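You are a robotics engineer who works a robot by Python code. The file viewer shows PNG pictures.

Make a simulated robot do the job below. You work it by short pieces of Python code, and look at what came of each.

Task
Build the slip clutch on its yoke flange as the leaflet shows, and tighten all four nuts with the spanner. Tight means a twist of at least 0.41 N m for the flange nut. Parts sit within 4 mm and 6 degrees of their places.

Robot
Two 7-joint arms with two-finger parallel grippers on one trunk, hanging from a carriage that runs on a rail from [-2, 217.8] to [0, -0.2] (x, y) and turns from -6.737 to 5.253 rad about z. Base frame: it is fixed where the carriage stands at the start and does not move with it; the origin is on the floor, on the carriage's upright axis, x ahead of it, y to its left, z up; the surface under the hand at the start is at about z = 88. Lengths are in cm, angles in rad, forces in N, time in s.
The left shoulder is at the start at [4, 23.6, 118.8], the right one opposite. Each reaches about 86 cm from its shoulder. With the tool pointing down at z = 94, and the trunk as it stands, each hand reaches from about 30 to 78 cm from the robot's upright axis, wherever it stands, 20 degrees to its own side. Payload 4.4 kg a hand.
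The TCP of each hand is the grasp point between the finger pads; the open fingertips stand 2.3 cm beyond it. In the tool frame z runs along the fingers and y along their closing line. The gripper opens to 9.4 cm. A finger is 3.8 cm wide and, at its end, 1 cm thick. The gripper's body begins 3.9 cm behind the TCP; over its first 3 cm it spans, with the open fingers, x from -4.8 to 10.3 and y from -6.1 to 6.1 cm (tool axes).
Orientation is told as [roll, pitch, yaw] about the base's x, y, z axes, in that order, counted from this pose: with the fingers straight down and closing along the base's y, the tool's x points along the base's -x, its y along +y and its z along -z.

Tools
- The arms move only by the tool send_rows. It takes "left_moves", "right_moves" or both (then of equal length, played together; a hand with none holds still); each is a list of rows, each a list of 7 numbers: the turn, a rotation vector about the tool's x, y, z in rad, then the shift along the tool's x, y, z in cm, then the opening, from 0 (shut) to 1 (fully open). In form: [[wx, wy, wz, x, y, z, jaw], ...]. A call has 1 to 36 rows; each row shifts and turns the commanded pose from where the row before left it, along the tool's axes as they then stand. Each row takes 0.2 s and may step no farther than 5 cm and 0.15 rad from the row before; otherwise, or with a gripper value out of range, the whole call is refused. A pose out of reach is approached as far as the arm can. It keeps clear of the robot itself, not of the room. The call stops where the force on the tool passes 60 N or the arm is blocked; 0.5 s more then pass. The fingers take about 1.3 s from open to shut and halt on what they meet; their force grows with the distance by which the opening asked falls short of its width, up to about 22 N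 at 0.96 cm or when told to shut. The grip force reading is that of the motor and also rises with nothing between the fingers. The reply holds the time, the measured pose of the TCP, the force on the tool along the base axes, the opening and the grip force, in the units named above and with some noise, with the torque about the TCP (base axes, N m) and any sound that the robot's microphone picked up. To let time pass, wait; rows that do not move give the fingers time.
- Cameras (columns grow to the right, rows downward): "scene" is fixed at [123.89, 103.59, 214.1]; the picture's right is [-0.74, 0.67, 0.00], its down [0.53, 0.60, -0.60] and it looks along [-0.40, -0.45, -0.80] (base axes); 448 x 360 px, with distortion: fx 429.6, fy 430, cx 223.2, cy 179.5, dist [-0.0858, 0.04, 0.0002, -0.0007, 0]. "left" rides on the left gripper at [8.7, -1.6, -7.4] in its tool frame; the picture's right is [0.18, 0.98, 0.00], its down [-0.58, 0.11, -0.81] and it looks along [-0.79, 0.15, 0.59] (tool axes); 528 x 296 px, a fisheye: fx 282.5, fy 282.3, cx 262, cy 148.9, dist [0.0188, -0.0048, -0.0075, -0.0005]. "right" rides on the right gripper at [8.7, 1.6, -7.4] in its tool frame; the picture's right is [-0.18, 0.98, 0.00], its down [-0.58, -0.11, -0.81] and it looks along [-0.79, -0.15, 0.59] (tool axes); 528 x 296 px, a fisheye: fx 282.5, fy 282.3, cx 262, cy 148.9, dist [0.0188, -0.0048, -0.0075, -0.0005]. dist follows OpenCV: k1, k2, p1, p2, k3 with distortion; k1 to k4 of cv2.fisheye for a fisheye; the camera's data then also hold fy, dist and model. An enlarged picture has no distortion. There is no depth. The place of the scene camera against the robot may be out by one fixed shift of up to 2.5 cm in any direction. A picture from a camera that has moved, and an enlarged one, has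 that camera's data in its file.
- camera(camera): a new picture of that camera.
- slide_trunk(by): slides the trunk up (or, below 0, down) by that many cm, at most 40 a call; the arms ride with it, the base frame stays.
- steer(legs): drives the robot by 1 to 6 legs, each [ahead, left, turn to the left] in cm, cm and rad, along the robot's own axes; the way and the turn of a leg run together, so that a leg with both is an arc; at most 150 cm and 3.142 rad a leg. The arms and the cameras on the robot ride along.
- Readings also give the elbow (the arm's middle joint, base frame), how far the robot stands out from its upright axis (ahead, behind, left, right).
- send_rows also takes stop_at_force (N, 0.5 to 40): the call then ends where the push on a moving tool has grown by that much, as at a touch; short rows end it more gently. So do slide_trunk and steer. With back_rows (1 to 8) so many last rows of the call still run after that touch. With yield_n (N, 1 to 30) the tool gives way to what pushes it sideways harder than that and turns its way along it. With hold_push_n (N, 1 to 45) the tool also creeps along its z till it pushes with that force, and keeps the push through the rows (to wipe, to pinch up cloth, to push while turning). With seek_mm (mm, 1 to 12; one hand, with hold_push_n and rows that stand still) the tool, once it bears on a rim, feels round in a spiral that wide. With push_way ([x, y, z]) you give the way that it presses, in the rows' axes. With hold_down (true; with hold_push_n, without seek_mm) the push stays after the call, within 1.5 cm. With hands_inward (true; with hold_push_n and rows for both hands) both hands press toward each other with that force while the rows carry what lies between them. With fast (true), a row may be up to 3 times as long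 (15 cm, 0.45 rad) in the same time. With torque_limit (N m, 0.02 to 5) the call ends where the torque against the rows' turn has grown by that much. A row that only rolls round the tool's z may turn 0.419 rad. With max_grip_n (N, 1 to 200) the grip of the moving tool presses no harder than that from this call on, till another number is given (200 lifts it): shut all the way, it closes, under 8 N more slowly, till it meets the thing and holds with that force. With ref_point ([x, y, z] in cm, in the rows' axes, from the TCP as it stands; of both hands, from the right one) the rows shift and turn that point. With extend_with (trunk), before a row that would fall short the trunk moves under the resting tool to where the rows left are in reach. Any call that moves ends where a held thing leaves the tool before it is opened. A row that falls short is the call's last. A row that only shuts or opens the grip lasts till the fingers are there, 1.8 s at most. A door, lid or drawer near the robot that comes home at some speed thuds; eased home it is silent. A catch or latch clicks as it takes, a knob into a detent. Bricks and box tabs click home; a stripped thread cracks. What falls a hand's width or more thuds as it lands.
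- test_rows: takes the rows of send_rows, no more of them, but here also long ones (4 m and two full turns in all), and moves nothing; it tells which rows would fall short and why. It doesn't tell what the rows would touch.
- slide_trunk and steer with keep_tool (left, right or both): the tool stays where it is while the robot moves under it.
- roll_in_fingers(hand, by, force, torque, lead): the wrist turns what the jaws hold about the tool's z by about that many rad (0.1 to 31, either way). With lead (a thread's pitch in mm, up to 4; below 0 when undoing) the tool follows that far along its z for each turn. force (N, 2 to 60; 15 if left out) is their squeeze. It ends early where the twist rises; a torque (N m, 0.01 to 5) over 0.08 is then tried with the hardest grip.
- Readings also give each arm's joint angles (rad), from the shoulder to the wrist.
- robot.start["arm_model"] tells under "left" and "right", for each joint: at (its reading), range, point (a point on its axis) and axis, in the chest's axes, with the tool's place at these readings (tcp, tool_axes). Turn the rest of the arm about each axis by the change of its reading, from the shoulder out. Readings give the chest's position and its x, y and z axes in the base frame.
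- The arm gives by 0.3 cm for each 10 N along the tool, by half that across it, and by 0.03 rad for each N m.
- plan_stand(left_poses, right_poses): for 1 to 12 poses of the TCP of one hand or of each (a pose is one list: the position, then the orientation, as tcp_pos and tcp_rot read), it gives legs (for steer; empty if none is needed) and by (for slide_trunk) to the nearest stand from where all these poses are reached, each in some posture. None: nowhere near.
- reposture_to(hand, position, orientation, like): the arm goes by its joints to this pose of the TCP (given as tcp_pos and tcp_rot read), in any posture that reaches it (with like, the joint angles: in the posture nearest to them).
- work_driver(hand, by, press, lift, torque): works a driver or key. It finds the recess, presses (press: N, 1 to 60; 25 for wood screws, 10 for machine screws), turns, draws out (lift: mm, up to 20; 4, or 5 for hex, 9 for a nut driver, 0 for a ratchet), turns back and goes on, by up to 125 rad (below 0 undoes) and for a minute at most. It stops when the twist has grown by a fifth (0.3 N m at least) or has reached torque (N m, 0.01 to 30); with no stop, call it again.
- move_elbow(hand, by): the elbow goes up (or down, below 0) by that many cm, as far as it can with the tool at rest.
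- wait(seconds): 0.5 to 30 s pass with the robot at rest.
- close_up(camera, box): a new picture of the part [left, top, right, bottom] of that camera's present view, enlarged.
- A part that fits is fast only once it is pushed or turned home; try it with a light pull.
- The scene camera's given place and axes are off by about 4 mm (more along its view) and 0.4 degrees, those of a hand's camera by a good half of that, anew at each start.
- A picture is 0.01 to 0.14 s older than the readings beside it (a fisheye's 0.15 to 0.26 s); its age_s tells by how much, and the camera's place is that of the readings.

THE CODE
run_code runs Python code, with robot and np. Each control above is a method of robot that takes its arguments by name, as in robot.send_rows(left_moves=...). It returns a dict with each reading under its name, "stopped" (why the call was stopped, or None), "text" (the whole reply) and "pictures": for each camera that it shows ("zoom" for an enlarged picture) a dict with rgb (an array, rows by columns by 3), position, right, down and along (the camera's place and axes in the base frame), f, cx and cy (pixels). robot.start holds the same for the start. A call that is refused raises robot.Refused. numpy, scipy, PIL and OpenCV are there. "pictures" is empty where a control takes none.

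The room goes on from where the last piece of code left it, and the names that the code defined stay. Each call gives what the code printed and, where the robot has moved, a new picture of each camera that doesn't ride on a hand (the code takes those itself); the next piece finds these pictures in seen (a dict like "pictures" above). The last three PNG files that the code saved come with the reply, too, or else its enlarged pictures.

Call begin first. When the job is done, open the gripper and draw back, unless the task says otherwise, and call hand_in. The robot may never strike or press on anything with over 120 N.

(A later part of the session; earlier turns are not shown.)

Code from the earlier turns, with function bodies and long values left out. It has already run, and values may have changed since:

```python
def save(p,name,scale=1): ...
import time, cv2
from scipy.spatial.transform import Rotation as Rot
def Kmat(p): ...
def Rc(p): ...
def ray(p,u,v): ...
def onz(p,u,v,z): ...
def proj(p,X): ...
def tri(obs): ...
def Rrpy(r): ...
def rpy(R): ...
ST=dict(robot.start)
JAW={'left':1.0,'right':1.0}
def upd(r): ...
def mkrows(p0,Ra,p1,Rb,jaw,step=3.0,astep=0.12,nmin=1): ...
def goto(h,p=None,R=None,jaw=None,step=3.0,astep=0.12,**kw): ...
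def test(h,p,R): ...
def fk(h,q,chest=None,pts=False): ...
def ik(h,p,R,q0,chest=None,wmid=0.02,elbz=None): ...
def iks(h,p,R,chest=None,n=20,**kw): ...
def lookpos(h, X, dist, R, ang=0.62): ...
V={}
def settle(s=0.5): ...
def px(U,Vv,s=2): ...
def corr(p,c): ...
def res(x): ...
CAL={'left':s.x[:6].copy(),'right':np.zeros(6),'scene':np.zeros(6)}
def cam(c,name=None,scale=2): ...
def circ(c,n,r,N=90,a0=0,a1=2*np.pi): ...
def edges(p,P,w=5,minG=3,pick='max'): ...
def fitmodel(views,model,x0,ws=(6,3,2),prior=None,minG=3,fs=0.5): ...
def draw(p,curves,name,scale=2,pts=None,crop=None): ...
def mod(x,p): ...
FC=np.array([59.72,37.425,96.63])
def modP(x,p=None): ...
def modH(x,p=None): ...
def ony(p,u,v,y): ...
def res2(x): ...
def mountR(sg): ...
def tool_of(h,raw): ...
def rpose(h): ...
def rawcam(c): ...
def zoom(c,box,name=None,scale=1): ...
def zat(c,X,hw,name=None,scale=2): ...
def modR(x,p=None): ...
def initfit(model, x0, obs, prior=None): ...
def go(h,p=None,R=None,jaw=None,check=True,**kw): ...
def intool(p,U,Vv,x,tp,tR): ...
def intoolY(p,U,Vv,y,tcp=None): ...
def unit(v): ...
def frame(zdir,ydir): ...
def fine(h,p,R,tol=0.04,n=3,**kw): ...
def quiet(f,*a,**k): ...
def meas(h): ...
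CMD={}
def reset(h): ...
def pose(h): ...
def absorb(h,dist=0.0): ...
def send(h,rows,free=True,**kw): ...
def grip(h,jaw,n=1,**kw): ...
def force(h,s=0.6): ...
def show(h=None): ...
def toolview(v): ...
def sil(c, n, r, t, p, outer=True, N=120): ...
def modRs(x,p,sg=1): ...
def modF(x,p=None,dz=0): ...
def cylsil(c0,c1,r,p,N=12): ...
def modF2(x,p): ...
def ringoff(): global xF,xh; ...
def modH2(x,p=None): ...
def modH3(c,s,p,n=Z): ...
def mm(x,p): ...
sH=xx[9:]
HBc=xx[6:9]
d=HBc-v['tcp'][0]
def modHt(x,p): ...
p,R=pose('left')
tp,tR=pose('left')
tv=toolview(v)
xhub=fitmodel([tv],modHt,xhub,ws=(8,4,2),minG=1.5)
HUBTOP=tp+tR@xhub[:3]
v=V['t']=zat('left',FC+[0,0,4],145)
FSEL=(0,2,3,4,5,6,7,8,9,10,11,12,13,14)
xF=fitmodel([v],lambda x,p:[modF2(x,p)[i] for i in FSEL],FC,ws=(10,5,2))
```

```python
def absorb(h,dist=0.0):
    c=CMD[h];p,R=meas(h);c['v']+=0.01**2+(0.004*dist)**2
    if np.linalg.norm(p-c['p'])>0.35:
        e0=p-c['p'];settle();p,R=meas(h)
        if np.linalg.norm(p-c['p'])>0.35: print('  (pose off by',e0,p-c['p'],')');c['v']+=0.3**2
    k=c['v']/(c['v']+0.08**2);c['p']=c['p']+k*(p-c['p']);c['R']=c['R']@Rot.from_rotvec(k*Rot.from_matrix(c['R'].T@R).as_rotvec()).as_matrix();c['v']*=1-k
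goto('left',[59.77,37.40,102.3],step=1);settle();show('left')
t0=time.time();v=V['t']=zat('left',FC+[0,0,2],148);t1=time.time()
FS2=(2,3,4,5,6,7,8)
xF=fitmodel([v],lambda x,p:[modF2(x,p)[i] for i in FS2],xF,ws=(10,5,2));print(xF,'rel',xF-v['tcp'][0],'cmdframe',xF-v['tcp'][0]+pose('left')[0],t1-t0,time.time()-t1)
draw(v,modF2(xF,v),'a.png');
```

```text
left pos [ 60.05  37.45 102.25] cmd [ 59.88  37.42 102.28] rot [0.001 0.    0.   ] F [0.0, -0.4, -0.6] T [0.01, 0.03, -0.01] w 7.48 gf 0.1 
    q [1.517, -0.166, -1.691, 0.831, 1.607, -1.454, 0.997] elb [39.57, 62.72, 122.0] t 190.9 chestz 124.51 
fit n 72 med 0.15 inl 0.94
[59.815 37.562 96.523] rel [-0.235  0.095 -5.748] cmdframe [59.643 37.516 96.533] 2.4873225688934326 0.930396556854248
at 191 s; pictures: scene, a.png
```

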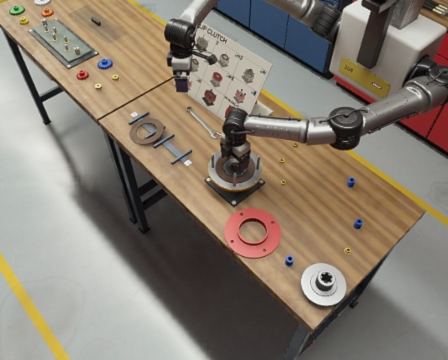

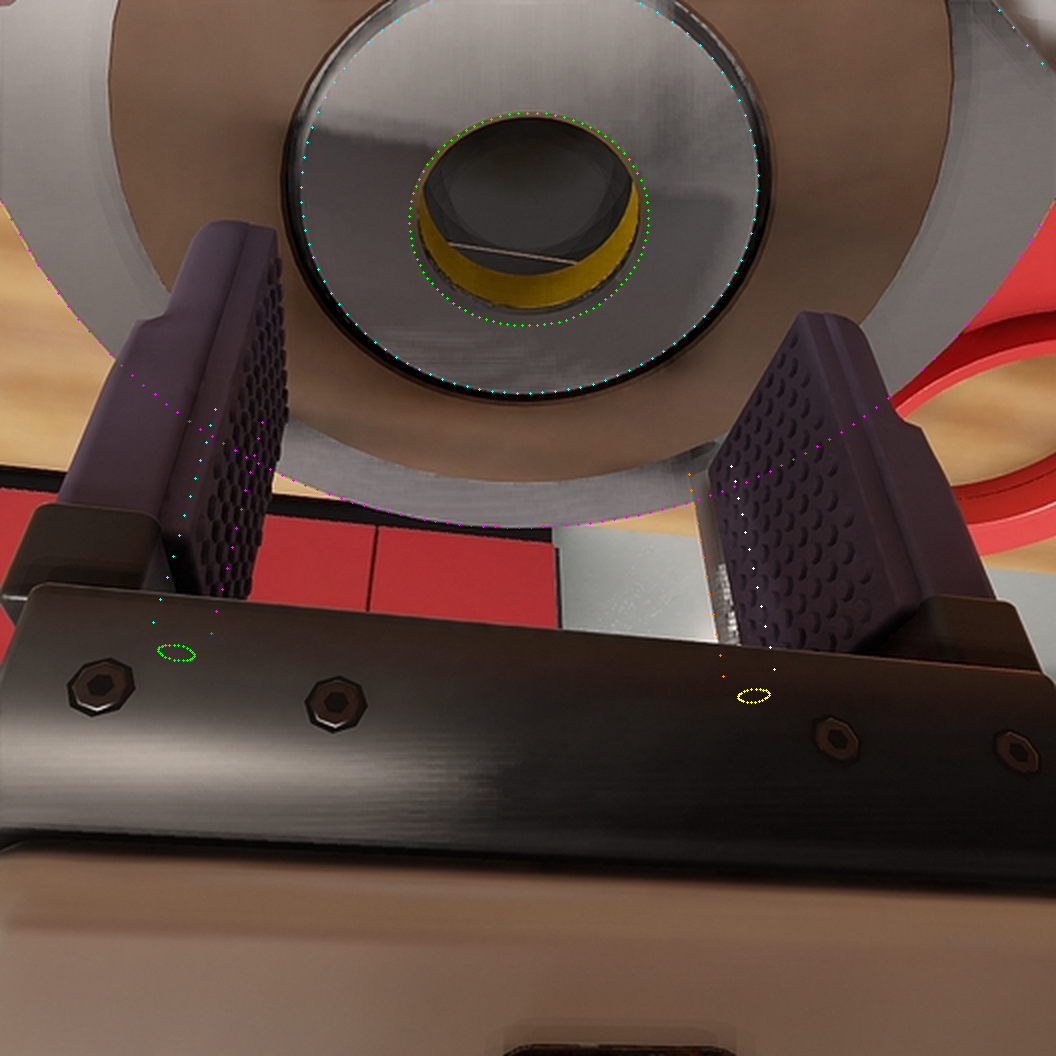

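```python
def cam(c,name=None,scale=2):
    raw=rawcam(c);p=corr(raw,CAL[c])
    if c!='scene': p['tcp']=tool_of(c,raw)
    if name: save(p,name,scale)
    return p
t0=time.time();v=cam('left');t1=time.time()
x=fitmodel([v],lambda x,p:[modF2(x,p)[i] for i in FS2],xF+[0.1,-0.1,0.1],ws=(5,3,1.5));print(x,'rel',x-v['tcp'][0],t1-t0,time.time()-t1)
draw(v,modF2(x,v),'a.png');
```

```text
fit n 121 med 0.24 inl 0.96
[59.809 37.543 96.505] rel [-0.24   0.075 -5.766] 1.1303200721740723 1.374650478363037
at 191 s; pictures: a.png
```

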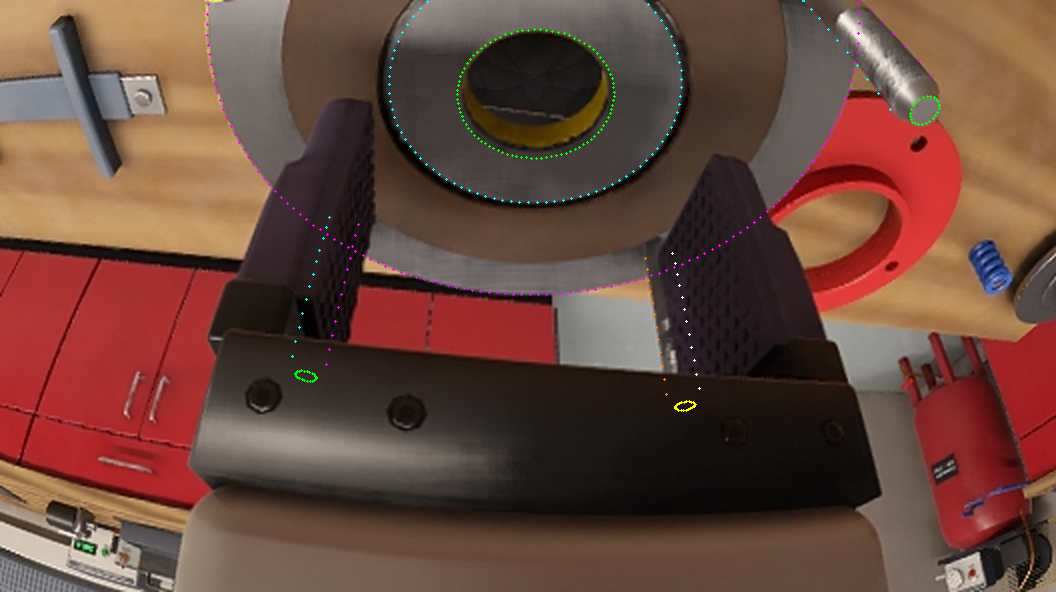

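```python
goto('left',[59.77,37.40,110],step=3);go('left',[66.9,85.4,110],step=4);goto('left',[66.9,85.4,97.5],step=3);settle();
v=cam('left');x=fitmodel([v],lambda x,p:modH3(x,sH,p),[66.95,85.45,94.3],ws=(6,3,1.5),minG=1.5);d=x-v['tcp'][0];print(x,d)
p,R=pose('left');goto('left',p+[d[0],d[1],-1.5]);goto('left',p+d+[0,0,-1.6],step=0.5,stop_at_force=4);settle();show('left')
v=cam('left');tv=toolview(v);xhub=fitmodel([tv],modHt,[0,0,-1.6,0,0],ws=(5,3,1.5),minG=1.5);print(xhub)
draw(tv,modHt(xhub,tv),'a.png');
```

```text
(pose off by [0.542 0.156 0.133] [0.473 0.022 0.028] )
fit n 255 med 0.18 inl 0.95
[66.957 85.46  94.313] [-0.054  0.012 -3.046]
left pos [66.75 85.24 92.68] cmd [66.86 85.35 92.7 ] rot [-0.001  0.001  0.002] F [1.5, 0.3, -0.1] T [-0.02, -0.03, -0.02] w 7.48 gf 0.1 
    q [1.395, 0.583, -1.737, 0.84, 1.637, -1.278, 0.257] elb [35.94, 90.19, 117.95] t 200.3 chestz 124.4 
fit n 216 med 0.22 inl 0.93
[-0.131  0.246 -1.551  0.002 -0.001]
at 200 s; pictures: scene, a.png
```

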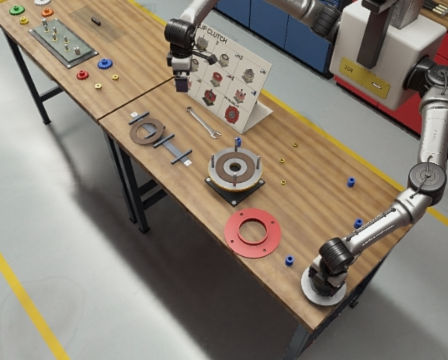

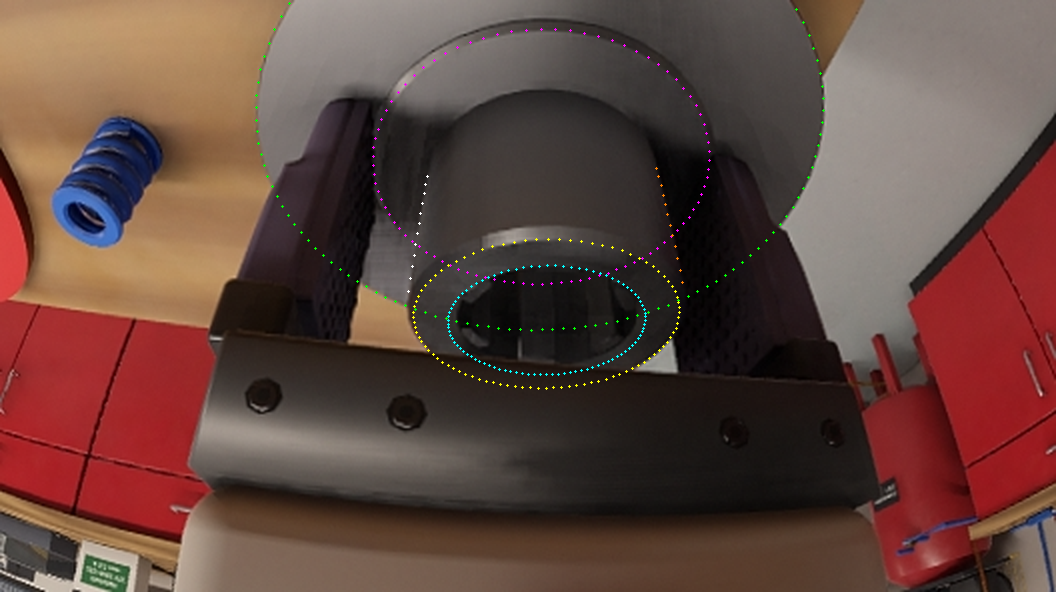

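```python
p,R=pose('left');goto('left',p+R@np.array([xhub[0],xhub[1],0.08]),free=False)
grip('left',0.0);print(ST['left_width'],ST['left_gripper_force'],ST['time_s'])
p,R=pose('left');rows=mkrows(p,R,p+[0,0,1.5],R,0,0.75)+mkrows(p+[0,0,1.5],R,[p[0],p[1],110],R,0,3.5)+mkrows(np.array([p[0],p[1],110]),R,[59.72,37.42,110],R,0,4.5)
send('left',rows);
def hubfix(ws=(6,3,1.5)):
    global xhub,v,tv
    v=cam('left');tv=toolview(v)
    best=None
    for dz in (0,0.4,0.8):
        x=quiet(fitmodel,[tv],modHt,xhub+[0,0,dz,0,0],ws=(4,2,1.5),minG=1.5)
        sc=sum(len(edges(tv,P,1.0,1.5)) for P in modHt(x,tv))
        if best is None or sc>best[0]:best=(sc,x)
    xhub=best[1];print('hub in tool',xhub,best[0])
xhub=np.array([0,0,-1.3,0,0]);hubfix();show('left')
draw(tv,modHt(xhub,tv),'a.png');
```

```text
5.37 22.1 202.1
STOPPED: stopped in row 9 (left hand): the held thing left the tool; the commanded pose is now the measured one
hub in tool [ 0.043  0.022 -1.305 -0.01   0.004] 65
left pos [ 66.62  85.2  109.66] cmd [ 66.62  85.2  109.66] rot [ 0.002 -0.004  0.001] F [-0.5, 1.4, -0.7] T [-0.02, -0.02, 0.02] w 0.01 gf 17.3 
    q [1.674, 0.661, -1.717, 1.0, 1.682, -1.538, 0.33] elb [34.59, 92.66, 126.43] t 204.2 chestz 123.61 stopped in row 9 (left hand): the held thing left the tool; the commanded pose is now the measured one
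at 204 s; pictures: scene, a.png
```

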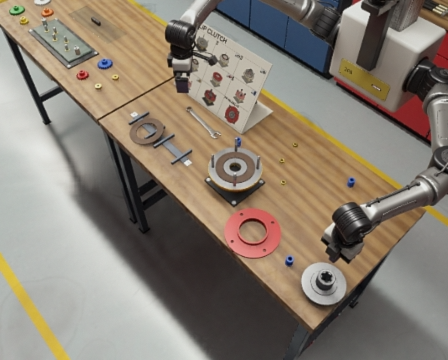

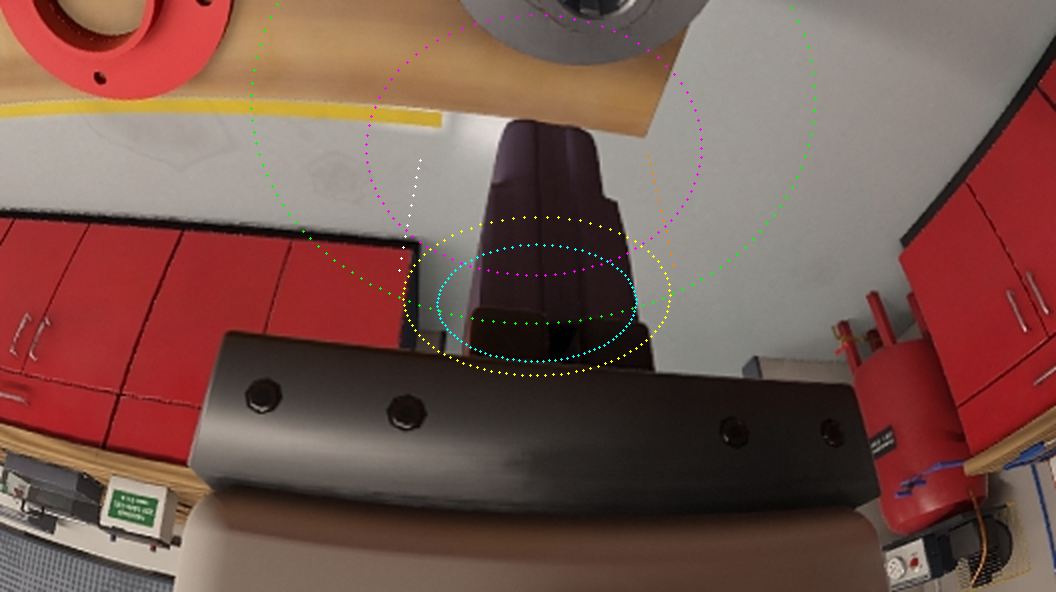

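```python
print(ST['text'])
grip('left',0.85);goto('left',[63,85,101],step=2);settle()
v=cam('left');x=fitmodel([v],lambda x,p:modH3(x,sH,p),[66.95,85.45,94.3],ws=(10,6,3,1.5),minG=1.5);print(x)
draw(v,modH3(x,sH,v),'a.png');
```

```text
time_s: 204.2
left_tcp_pos: [66.63, 85.18, 109.73]
left_tcp_rot: [0.003, -0.004, 0.0]
left_wrist_force: [-0.5, 1.4, -0.7]
left_torque: [-0.02, -0.02, 0.02]
left_width: 0.01
left_gripper_force: 17.3
left_joint angles: [1.674, 0.661, -1.717, 1.0, 1.682, -1.538, 0.33]
left_elbow: [34.59, 92.66, 126.43]
right_tcp_pos: [60.09, 12.49, 121.67]
right_tcp_rot: [0.004, 0.003, -0.795]
right_wrist_force: [0.0, -0.2, 0.3]
right_torque: [-0.01, -0.04, 0.0]
right_width: 9.38
right_gripper_force: 0.0
right_joint angles: [2.272, 0.651, -2.44, 1.285, -0.932, 1.396, -2.012]
right_elbow: [29.06, 4.43, 141.79]
left joints allow a turn about the tool's z of: [3.316, -2.618]
trunk travel left (down, up): [-37.5, 39.5]
robot x, y, heading: [-0.64, 48.5, 0.0]
stands out: [72.0, 9.4, 51.1, 52.5]
chest position: [-0.63, 48.75, 123.61]
chest axes: [[1.0, 0.0017, -0.0009], [-0.0017, 1.0, 0.0017], [0.0009, -0.0017, 1.0]]
stopped in row 9 (left hand): the held thing left the tool; the commanded pose is now the measured one
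fit n 287 med 0.15 inl 0.94
[66.727 85.24  94.17 ]
at 208 s; pictures: scene, a.png
```

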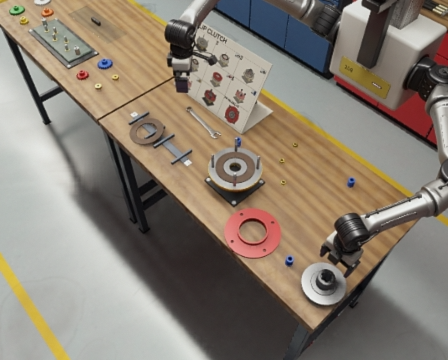

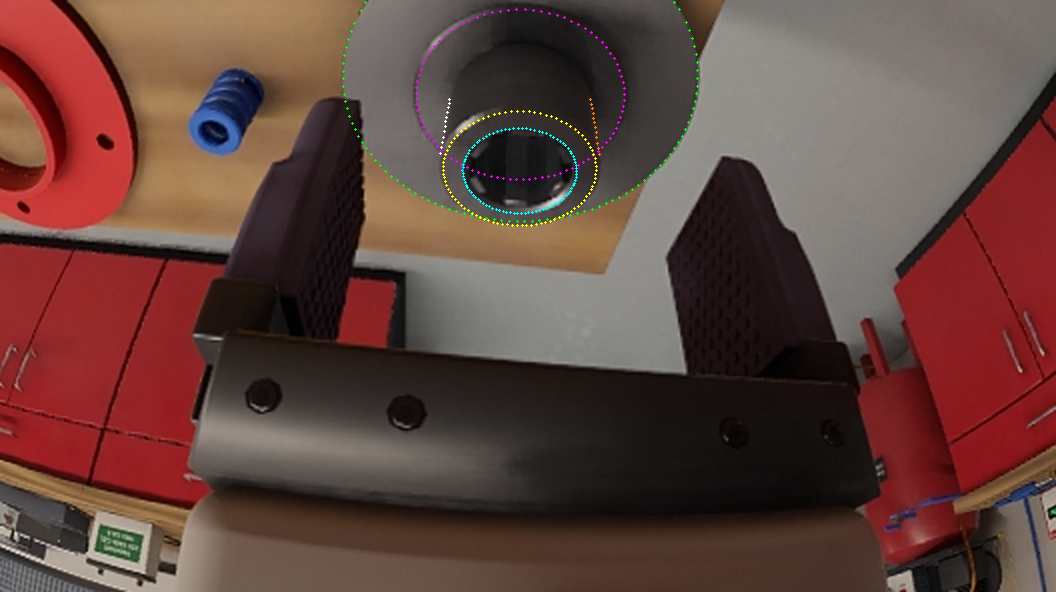

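```python
d=x-v['tcp'][0];p,R=pose('left');goto('left',p+[d[0],d[1],d[2]+3]);goto('left',p+d+[0,0,0.2],step=0.7);settle()
xhub=np.array([0,0,0.2,0,0]);v=cam('left');tv=toolview(v);xhub=fitmodel([tv],modHt,xhub,ws=(5,3,1.5),minG=1.5);print(xhub)
p,R=pose('left');goto('left',p+R@np.array([xhub[0],xhub[1],0.0]),free=False)
grip('left',0.0);settle();print(ST['left_width'],ST['left_gripper_force'],ST['left_mean force'])
for i in range(7):
    send('left',[[0,0,0,0,0,0.2,0]],free=False);f1=ST['left_wrist_force'];settle(0.5)
    v=cam('left');tv=toolview(v);xhub=quiet(fitmodel,[tv],modHt,xhub,ws=(4,2,1.5),minG=1.5)
    print(i,f1,ST['left_mean force'],xhub[:3],v['tcp'][0],ST['left_width'])
    if ST['left_mean force'][2]>30:break
```

```text
fit n 274 med 0.21 inl 0.94
[0.081 0.212 0.263 0.008 0.   ]
5.36 21.8 [-0.37, 0.27, 0.14]
0 [-1.2, -0.8, 3.6] [0.04, -0.97, 3.98] [0.07  0.044 0.271] [66.8   85.264 94.466] 5.36
1 [-4.0, -0.6, 8.7] [-4.04, -0.89, 8.86] [0.068 0.046 0.265] [66.808 85.258 94.452] 5.36
2 [-4.9, -2.3, 11.3] [-3.78, -2.12, 11.36] [0.082 0.044 0.225] [66.697 85.269 94.381] 5.36
3 [-4.6, -3.2, 14.7] [-3.29, -2.05, 13.87] [0.117 0.048 0.1  ] [66.875 85.253 94.155] 5.34
4 [-0.8, -0.6, 12.9] [-0.2, -1.59, 12.38] [ 0.143  0.037 -0.137] [66.967 85.268 93.995] 5.36
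5 [-1.5, -1.2, 13.2] [-1.63, -3.43, 12.48] [ 0.166  0.045 -0.302] [66.93  85.288 93.814] 5.37
6 [-1.1, -2.9, 13.7] [-0.9, -2.03, 13.77] [ 0.173  0.038 -0.407] [66.866 85.298 93.774] 5.35
at 220 s; pictures: scene
```

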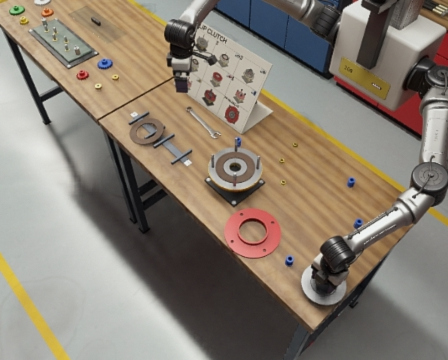

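```python
send('left',[[0,0,0,0,0,-0.4,0]],free=False);grip('left',0.8);settle();reset('left')
p,R=pose('left');goto('left',p+[0,0,4]);Rg=Rrpy([0,0,-np.pi/2]);go('left',p+[0,0,4],Rg);settle()
v=cam('left');x=fitmodel([v],lambda x,p:modH3(x,sH,p),[66.8,85.3,94.2],ws=(6,3,1.5),minG=1.5);d=x-v['tcp'][0];print(x,d)
p,R=pose('left');goto('left',p+d+[0,0,-1.6],Rg,step=0.7,stop_at_force=4);settle()
for i in range(2):
    v=cam('left');tv=toolview(v);xhub=fitmodel([tv],modHt,[0,0,-1.6,0,0],ws=(5,3,1.5),minG=1.5);print(xhub)
    if np.hypot(*xhub[:2])<0.12 and abs(xhub[2]+1.7)<0.1: break
    p,R=pose('left');goto('left',p+R@np.array([xhub[0],xhub[1],xhub[2]+1.7]),free=False);settle()
show('left')
def sm(t): return t*t*(3-2*t)
def path2rows(h,path,jaw,start=None):
    p,R=start or pose(h);rows=[]
    for q,Q in path:
        rows.append([*map(float,Rot.from_matrix(R.T@Q).as_rotvec()),*map(float,R.T@(q-p)),float(jaw)]);p,R=q,Q
    return rows
def Ry(a): return Rot.from_rotvec([0,a,0]).as_matrix()
p0,Ra=pose('left');COM=np.array([0,0,2.0]);c0=p0+Ra@COM
def P_of(c,th): R=Ry(-th)@Ra;return c-R@COM,R
ph1=[P_of(c0+[0,0,4.0*sm(t)],0.7*sm(t)) for t in np.linspace(0,1,15)[1:]]
print([round(4.0*sm(t)+1.15+1.23-1.23*np.cos(0.7*sm(t))-6.9*np.sin(0.7*sm(t)),2) for t in np.linspace(0,1,15)])
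c1=c0+[0,0,4];c2=np.array([c0[0]-1,c0[1],110.5]);c3=np.array([59.75,37.45,110.5])
ph2=[P_of(c1+(c2-c1)*sm(t),0.7) for t in np.linspace(0,1,13)[1:]]
ph3=[P_of(c2+(c3-c2)*sm(t),0.7) for t in np.linspace(0,1,23)[1:]]
ph4=[P_of(c3+[0,0,-4.5*sm(t)],0.7*(1-sm(t))) for t in np.linspace(0,1,11)[1:]]
print(robot.test_rows(left_moves=path2rows('left',ph1[1::2]+ph2[1::2]+ph3[1::2]+ph4[1::2]+[P_of(c3+[0,0,-12],0)],0.8))['text'])
draw(tv,modHt(xhub,tv),'a.png');
```

```text
fit n 268 med 0.21 inl 0.97
[66.643 85.138 94.129] [-0.127 -0.236 -3.345]
fit n 235 med 0.25 inl 0.95
[ 0.105  0.107 -1.605 -0.003  0.002]
fit n 252 med 0.24 inl 0.93
[ 0.051 -0.065 -1.598 -0.002  0.002]
left pos [66.61 85.16 92.62] cmd [66.6  85.25 92.43] rot [ 0.001  0.    -1.573] F [1.0, -1.8, 2.4] T [-0.1, -0.03, 0.02] w 7.56 gf 0.0 
    q [1.353, 0.59, -1.649, 0.848, 1.566, -1.302, -1.307] elb [35.44, 90.11, 117.35] t 232.4 chestz 124.79 
[np.float64(1.15), np.float64(1.14), np.float64(1.11), np.float64(1.06), np.float64(1.0), np.float64(0.94), np.float64(0.89), np.float64(0.86), np.float64(0.84), np.float64(0.85), np.float64(0.87), np.float64(0.91), np.float64(0.95), np.float64(0.98), np.float64(0.99)]
every row is in reach
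at 232 s; pictures: scene, a.png
```

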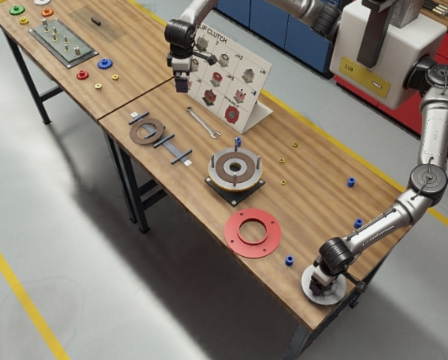

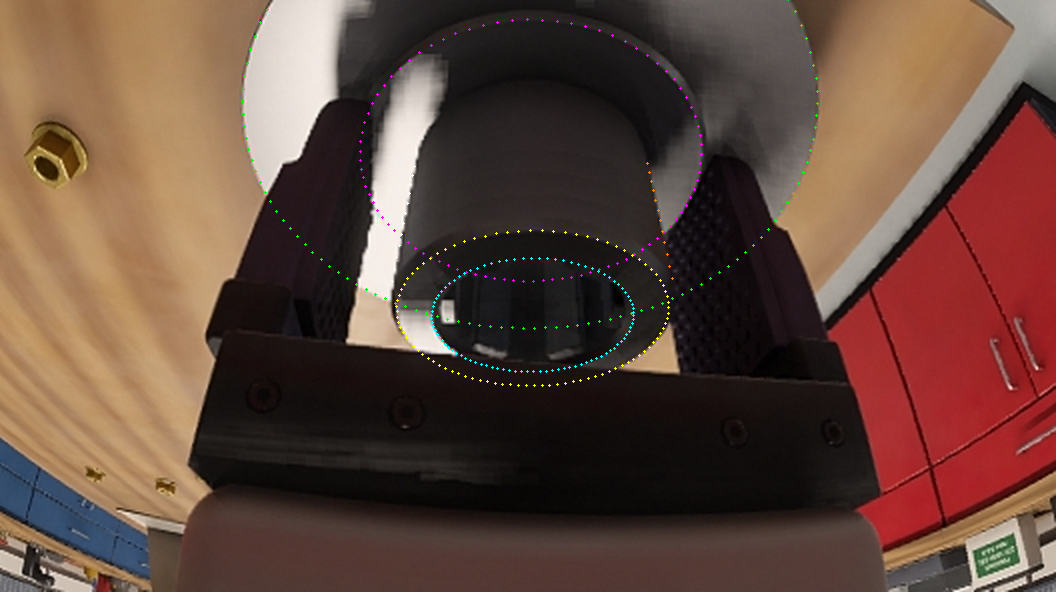

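```python
send('left',[[0,0,0,0,0,-0.28,JAW['left']]],free=False);print(force('left'));grip('left',0.0);print(ST['left_width'],ST['left_mean force'])
p0,Ra=pose('left');c0=p0+Ra@COM
ph1=[P_of(c0+[0,0,0.15],0),P_of(c0+[0,0,0.4],0)]+[P_of(c0+[0,0,0.4+4.0*sm(t)],0.7*sm(t)) for t in np.linspace(0,1,13)[1:]]
send('left',path2rows('left',ph1,0.0))
for i in range(3):
    settle(1.0);v=cam('left');tv=toolview(v);xhub=quiet(fitmodel,[tv],modHt,xhub,ws=(6,3,1.5),minG=1.5);print(xhub,ST['left_mean force'],ST['left_width'])
show('left');draw(tv,modHt(xhub,tv),'a.png');zat('scene',[66,85,95],35,'b.png');
```

```text
(array([-0.5, -0.1,  0.6]), array([ 0.01,  0.  , -0.01]))
5.35 [-0.65, -0.22, 0.18]
[-0.152  0.04  -1.491 -0.002  0.   ] [-0.3, -0.11, -12.71] 5.35
[-0.149  0.04  -1.497 -0.003 -0.   ] [0.07, -0.12, -12.49] 5.35
[-0.152  0.042 -1.492 -0.001 -0.   ] [0.35, -0.01, -12.81] 5.35
left pos [65.15 85.09 96.51] cmd [65.21 85.2  96.58] rot [ 0.692 -0.003 -1.571] F [-0.8, -0.5, -13.3] T [0.01, 0.19, -0.01] w 5.35 gf 21.7 
    q [1.323, 0.934, -1.646, 1.511, 0.888, -0.764, -0.67] elb [27.47, 100.12, 118.52] t 241.3 chestz 124.76
at 241 s; pictures: scene, a.png, b.png
```

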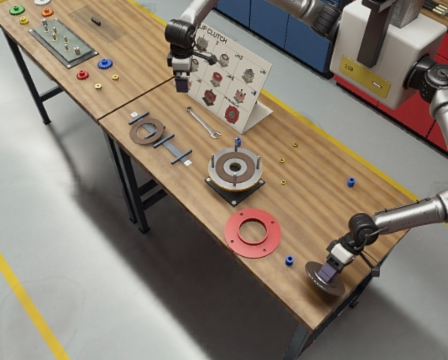

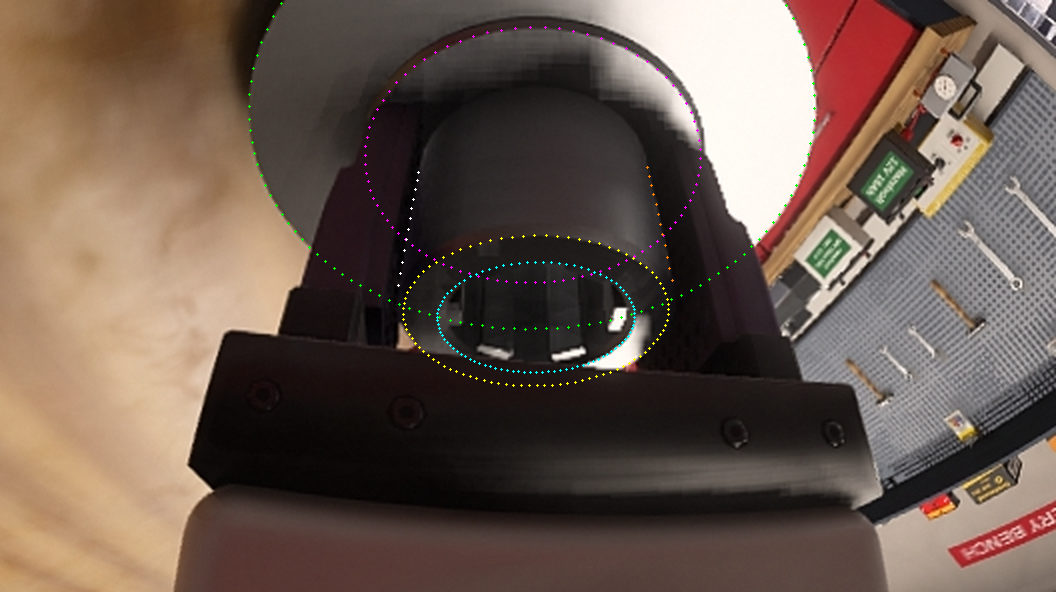

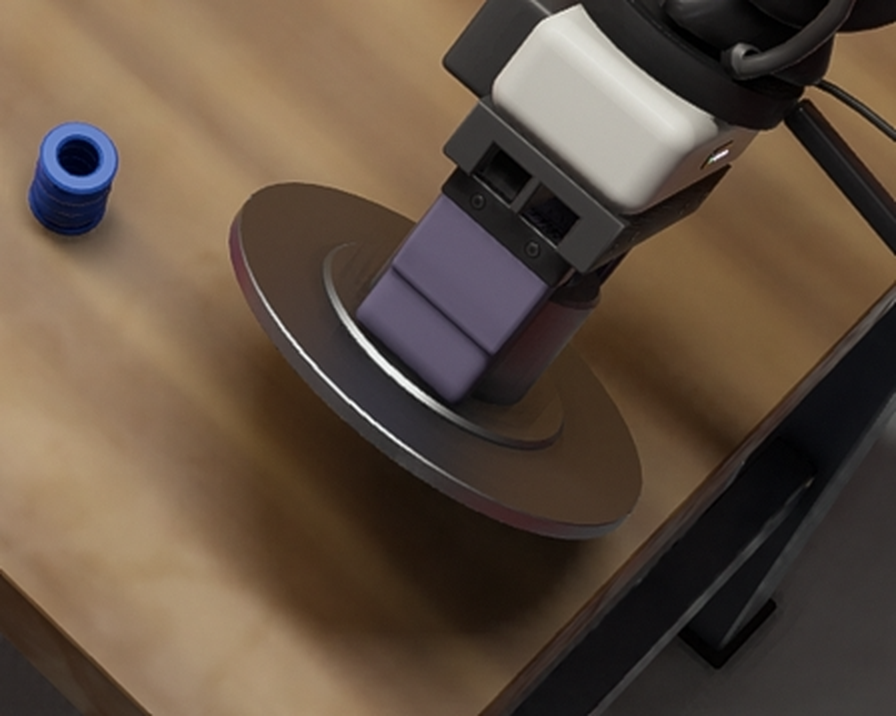

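```python
p,R=pose('left');c1=p+R@COM;c2=np.array([c1[0]-1,c1[1],110.8]);c3=np.array([59.75,37.45,110.8])
send('left',path2rows('left',[P_of(c1+(c2-c1)*sm(t),0.7) for t in np.linspace(0,1,17)[1:]],0.0))
v=cam('left');tv=toolview(v);xhub=quiet(fitmodel,[tv],modHt,xhub,ws=(6,3,1.5),minG=1.5);print(xhub,ST['left_width'])
if xhub[2]<-1.2 and ST['left_width']>5:
    p,R=pose('left');c2=p+R@COM
    send('left',path2rows('left',[P_of(c2+(c3-c2)*sm(t),0.7) for t in np.linspace(0,1,33)[1:]],0.0));settle()
    v=cam('left');tv=toolview(v);xhub=quiet(fitmodel,[tv],modHt,xhub,ws=(6,3,1.5),minG=1.5);print(xhub,ST['left_width'])
show('left');draw(v,modF2(FC,v),'a.png');zat('scene',[60,37,104],35,'b.png');
```

```text
[-0.152  0.04  -1.493 -0.001 -0.   ] 5.35
[-0.165  0.045 -1.486  0.002 -0.001] 5.35
left pos [ 58.4   37.43 112.44] cmd [ 58.4   37.43 112.43] rot [ 0.697  0.003 -1.57 ] F [0.0, 0.3, -12.6] T [0.01, 0.2, -0.01] w 5.35 gf 21.7 
    q [1.559, 0.009, -1.569, 1.457, 0.864, -1.496, -0.096] elb [40.82, 69.22, 124.85] t 253.9 chestz 125.43
at 254 s; pictures: scene, a.png, b.png
```

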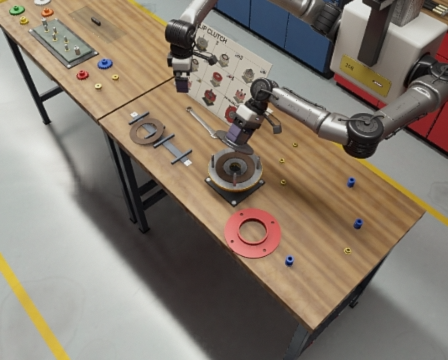

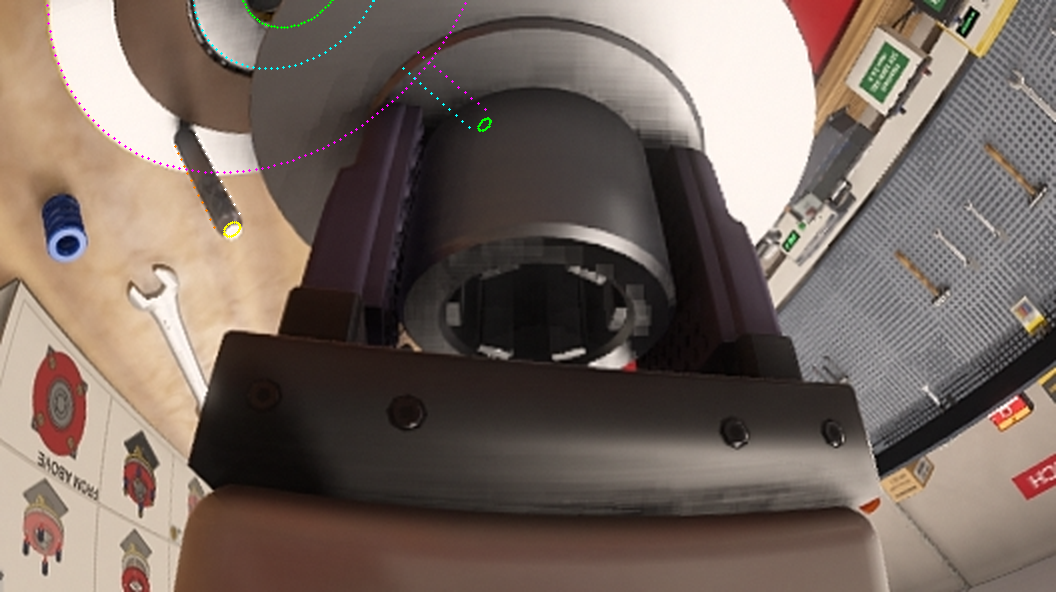

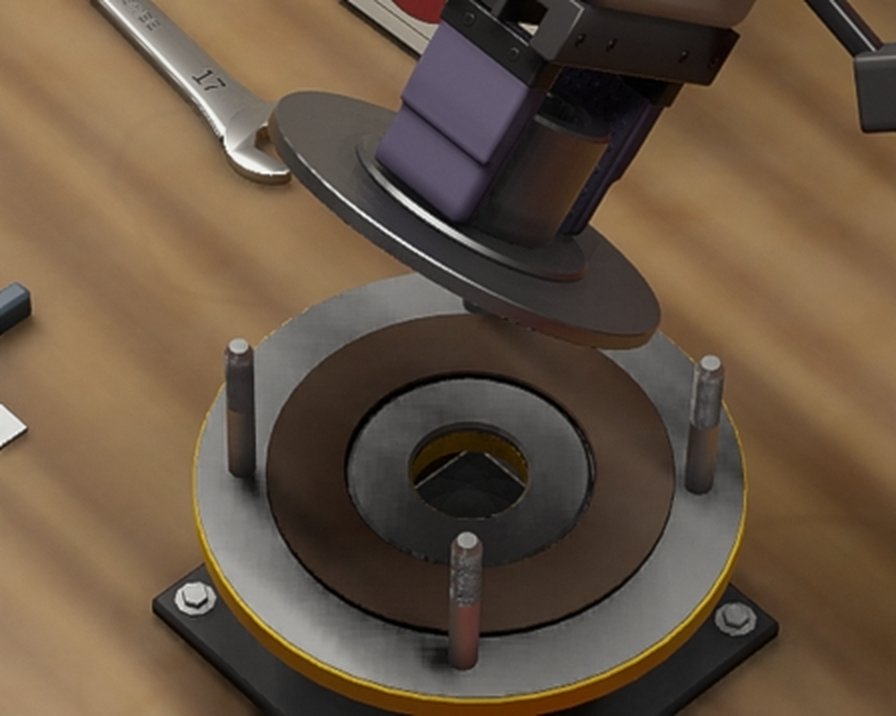

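```python
DM=np.array([xhub[0],xhub[1],xhub[2]+4.7])
def P_dm(c,th): R=Ry(-th)@Rrpy([0,0,-np.pi/2]);return c-R@DM,R
def flangefix(h,sel,x0,ws=(5,3,1.5),zs=None):
    v=cam(h)
    x=quiet(fitmodel,[v],lambda x,p:[modF2(x,p)[i] for i in sel],x0,ws=ws,prior=(lambda x:[(x[2]-x0[2])/zs*0.3]) if zs else None);return v,x
v,xF=flangefix('left',(0,2,3,4,5),FC);tp,tR=v['tcp'];e=tp+tR@DM-xF;print(xF,'disc-flange',e)
p,R=pose('left');c=p+R@DM;c4=c+[-e[0],-e[1],7.0-e[2]]
send('left',path2rows('left',[P_dm(c+[-e[0],-e[1],-0.3],0.7)]+[P_dm(c4+[0,0,(c[2]-c4[2]-0.3)*(1-sm(t))],0.7) for t in np.linspace(0,1,15)[1:]],0.0),stop_at_force=8);settle()
v,xF=flangefix('left',(0,2,3,4,5,6,7,8),FC);tp,tR=v['tcp'];e=tp+tR@DM-xF;print(xF,'disc-flange',e)
tv=toolview(v);xhub=quiet(fitmodel,[tv],modHt,xhub,ws=(6,3,1.5),minG=1.5);print(xhub)
show('left');draw(v,modF2(xF,v),'a.png');zat('scene',[60,37,101],35,'b.png');
```

```text
[59.704 37.356 96.692] disc-flange [ 0.763 -0.036 13.302]
[59.786 37.37  96.572] disc-flange [0.158 0.113 7.094]
[-0.165  0.049 -1.486  0.001 -0.   ]
left pos [ 57.84  37.61 106.11] cmd [ 57.74  37.55 106.12] rot [ 0.704 -0.002 -1.57 ] F [0.9, 0.1, -11.2] T [-0.01, 0.17, 0.0] w 5.35 gf 22.1 
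    q [1.484, 0.012, -1.653, 1.47, 0.784, -1.431, -0.021] elb [40.8, 69.18, 121.66] t 258.3 chestz 125.29
at 258 s; pictures: scene, a.png, b.png
```

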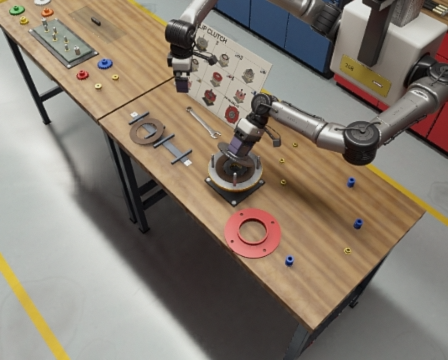

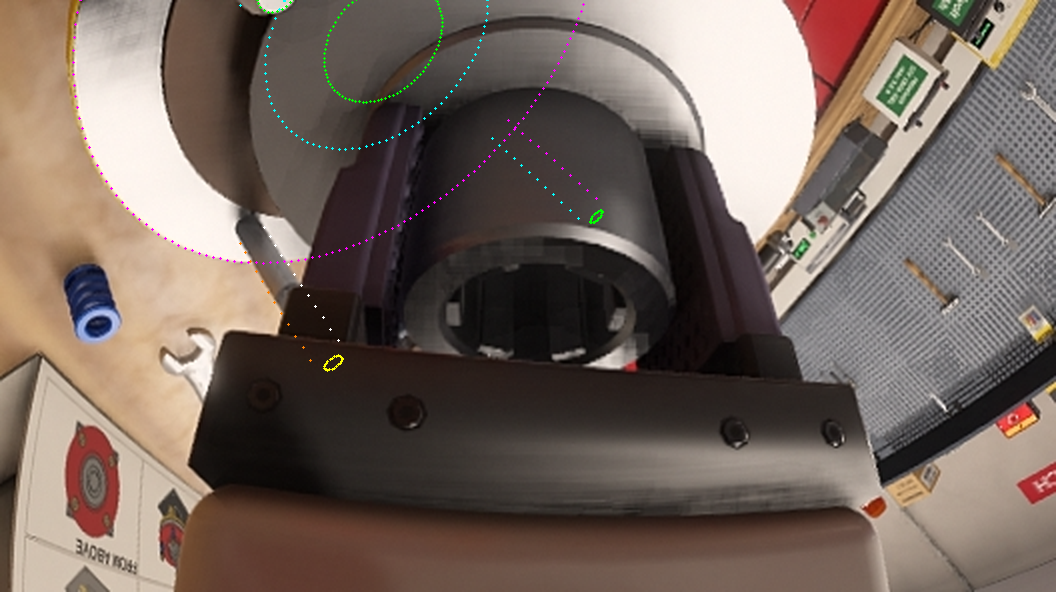

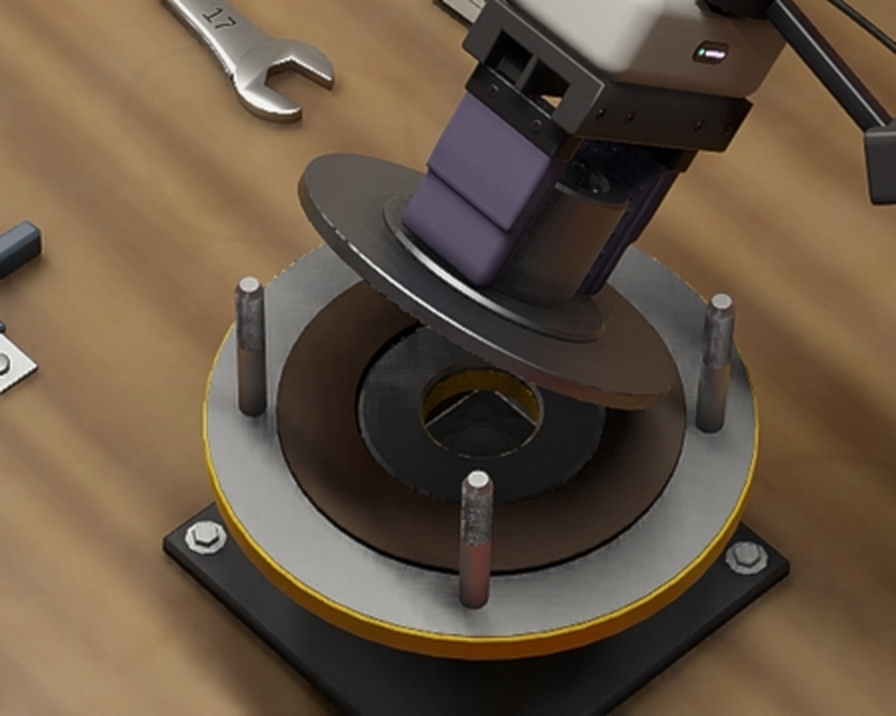

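```python
p,R=pose('left');c=p+R@DM;c5=c+[-e[0],-e[1],2.7-e[2]]
path=[P_dm(c+[-e[0],-e[1],-0.1],0.7)]+[P_dm(c5+[0,0,(c[2]-c5[2]-0.1)*(1-sm(t))],0.7*(1-sm(t))) for t in np.linspace(0,1,13)[1:]]
send('left',path2rows('left',path,0.0),stop_at_force=8)
v,xF=flangefix('left',(2,6,7,8,9,10,11),FC,zs=0.1);tv=toolview(v);xhub=quiet(fitmodel,[tv],modHt,xhub,ws=(6,3,1.5),minG=1.5);print(xhub)
tp,tR=v['tcp'];PB=xhub[:3]+5.95*unit([xhub[3],xhub[4],1]);e=tp+tR@PB-xF;print(xF,'pilot-flange',e)
show('left');draw(v,modF2(xF,v),'a.png');
```

```text
[-0.164  0.045 -1.456 -0.001  0.002]
[59.678 37.334 96.478] pilot-flange [ 0.033 -0.213  1.549]
left pos [ 59.59  37.22 102.56] cmd [ 59.62  37.32 102.54] rot [ 0.005  0.    -1.57 ] F [-0.2, -0.6, -11.8] T [-0.03, -0.01, 0.01] w 5.35 gf 22.0 
    q [1.398, -0.162, -1.443, 0.85, 1.337, -1.571, -0.572] elb [39.48, 62.92, 119.15] t 261.4 chestz 125.29
at 261 s; pictures: scene, a.png
```

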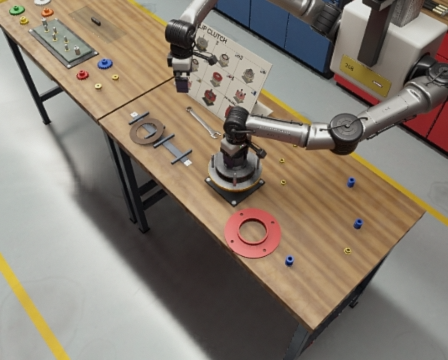

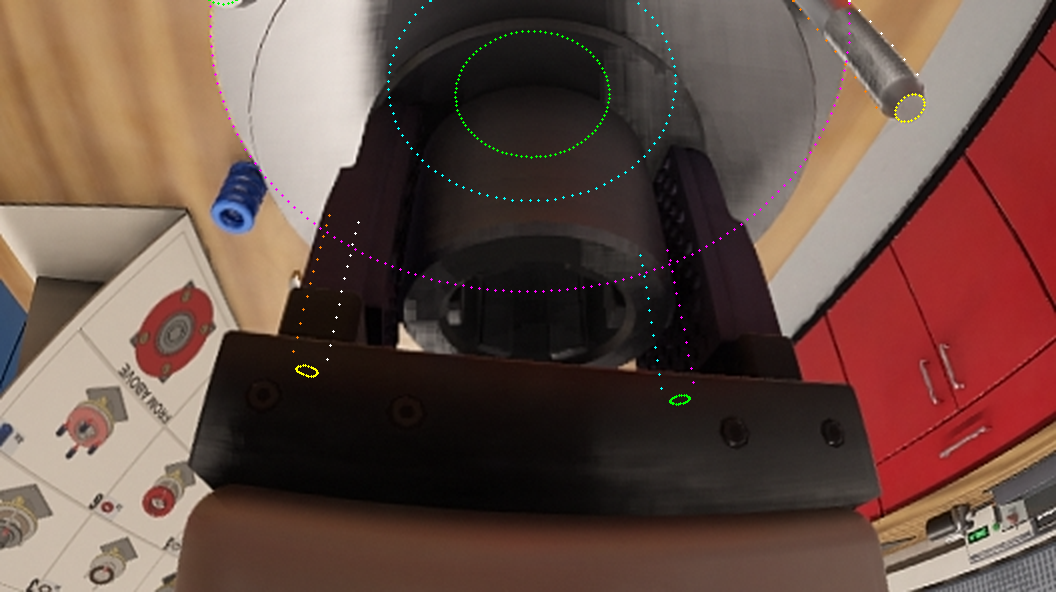

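```python
def hubcheck():
    global v,xF,xhub,e,tv
    v,xF=flangefix('left',(2,6,7,8,9,10,11),FC-[0,0,0.06],zs=0.1);tv=toolview(v);xhub=quiet(fitmodel,[tv],modHt,xhub,ws=(6,3,1.5),minG=1.5)
    tp,tR=v['tcp'];PB=xhub[:3]+5.95*unit([xhub[3],xhub[4],1]);e=tp+tR@PB-xF;print(xhub,xF,'pilot-flange',e,ST['left_wrist_force'])
p,R=pose('left');goto('left',p+[-e[0],-e[1],-0.7],step=0.3,free=False);hubcheck()
if np.hypot(e[0],e[1])>0.08:
    p,R=pose('left');goto('left',p+[-e[0],-e[1],-0.1],free=False);hubcheck()
p,R=pose('left');goto('left',p+[0,0,-2.2],step=0.2,free=False,stop_at_force=9);hubcheck()
show('left');draw(v,modF2(xF,v),'a.png');
```

```text
[-0.173  0.046 -1.421  0.001  0.003] [59.606 37.338 96.466] pilot-flange [0.021 0.128 0.858] [1.0, 0.1, -12.1]
[-0.174  0.05  -1.403 -0.     0.001] [59.669 37.145 96.392] pilot-flange [-0.055  0.091  0.712] [0.5, 0.7, -12.5]
STOPPED: stopped in row 11 (left hand): the force on the tool changed by as much as was asked; the commanded pose now lies on the row's line, as far along as the tool got
[-0.178  0.048 -1.344 -0.002  0.002] [59.714 37.37  96.42 ] pilot-flange [-0.025 -0.065 -0.714] [-1.3, -0.5, -8.7]
left pos [ 59.61  37.44 100.32] cmd [ 59.61  37.44 100.32] rot [ 0.     0.001 -1.573] F [-1.3, -0.5, -8.7] T [0.08, -0.23, -0.02] w 5.35 gf 21.1 
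    q [1.365, -0.166, -1.45, 0.831, 1.316, -1.546, -0.586] elb [39.05, 62.86, 118.27] t 265.8 chestz 125.28 stopped in row 11 (left hand): the force on the tool changed by as much as was asked; the commanded pose now lies on the row's line, as far along as the tool got
at 266 s; pictures: scene, a.png
```

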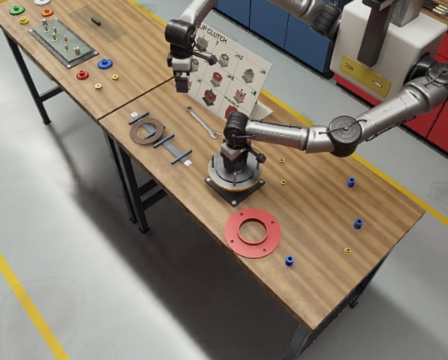

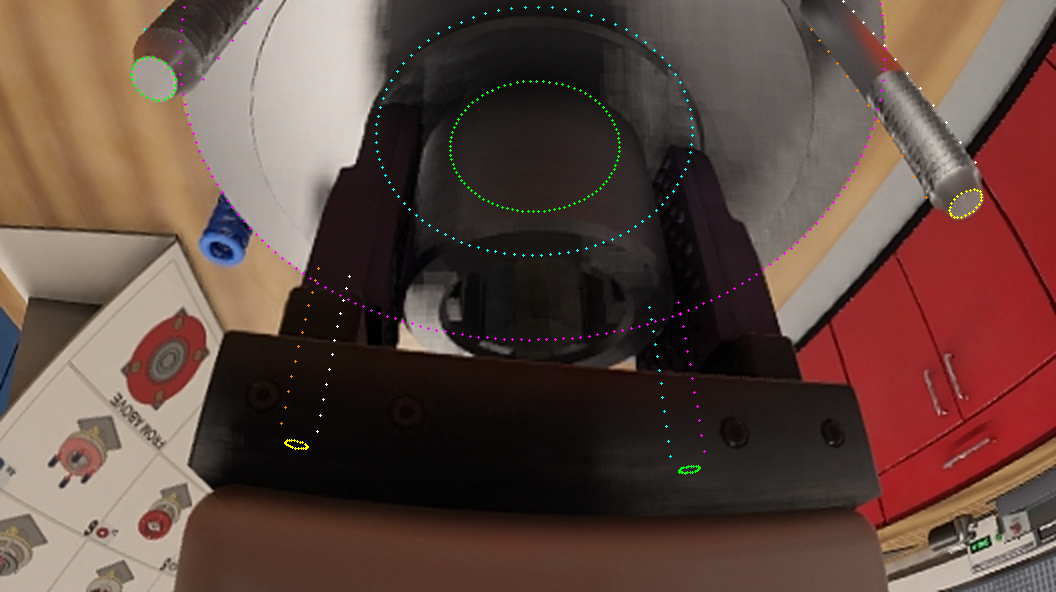

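```python
p,R=pose('left');goto('left',p+[0,0,-0.2],step=0.1,free=False);print(force('left'));grip('left',0.72);settle();reset('left')
p,R=pose('left');goto('left',p+[0,0,10],step=2);R=Rrpy([0,0,-1.0]);P=lookpos('left',FC+[0,0,3],24,R,0.66);print(P);go('left',P,R,jaw=1.0);settle()
v=V['hubon']=zat('left',FC+[0,0,3],125)
xF=fitmodel([v],lambda x,p:modF2(x,p)[2:],FC,ws=(7,3,1.5));print(xF)
x=fitmodel([v],lambda x,p:modH3(x[:3],sH,p,unit([x[3],x[4],1])),[*(xF+[0,0,5.25]),0,0],ws=(5,3,1.5),minG=1.5);print(x,x[:3]-xF)
draw(v,[],'a.png');
```

```text
(array([-2.2,  0.7, -6.6]), array([ 0.  , -0.34,  0.05]))
[ 55.708  41.709 111.19 ]
fit n 249 med 0.25 inl 0.94
[59.746 37.339 96.589]
fit n 325 med 0.22 inl 0.98
[ 59.823  37.21  101.735  -0.001   0.003] [ 0.077 -0.129  5.147]
at 273 s; pictures: scene, a.png
```

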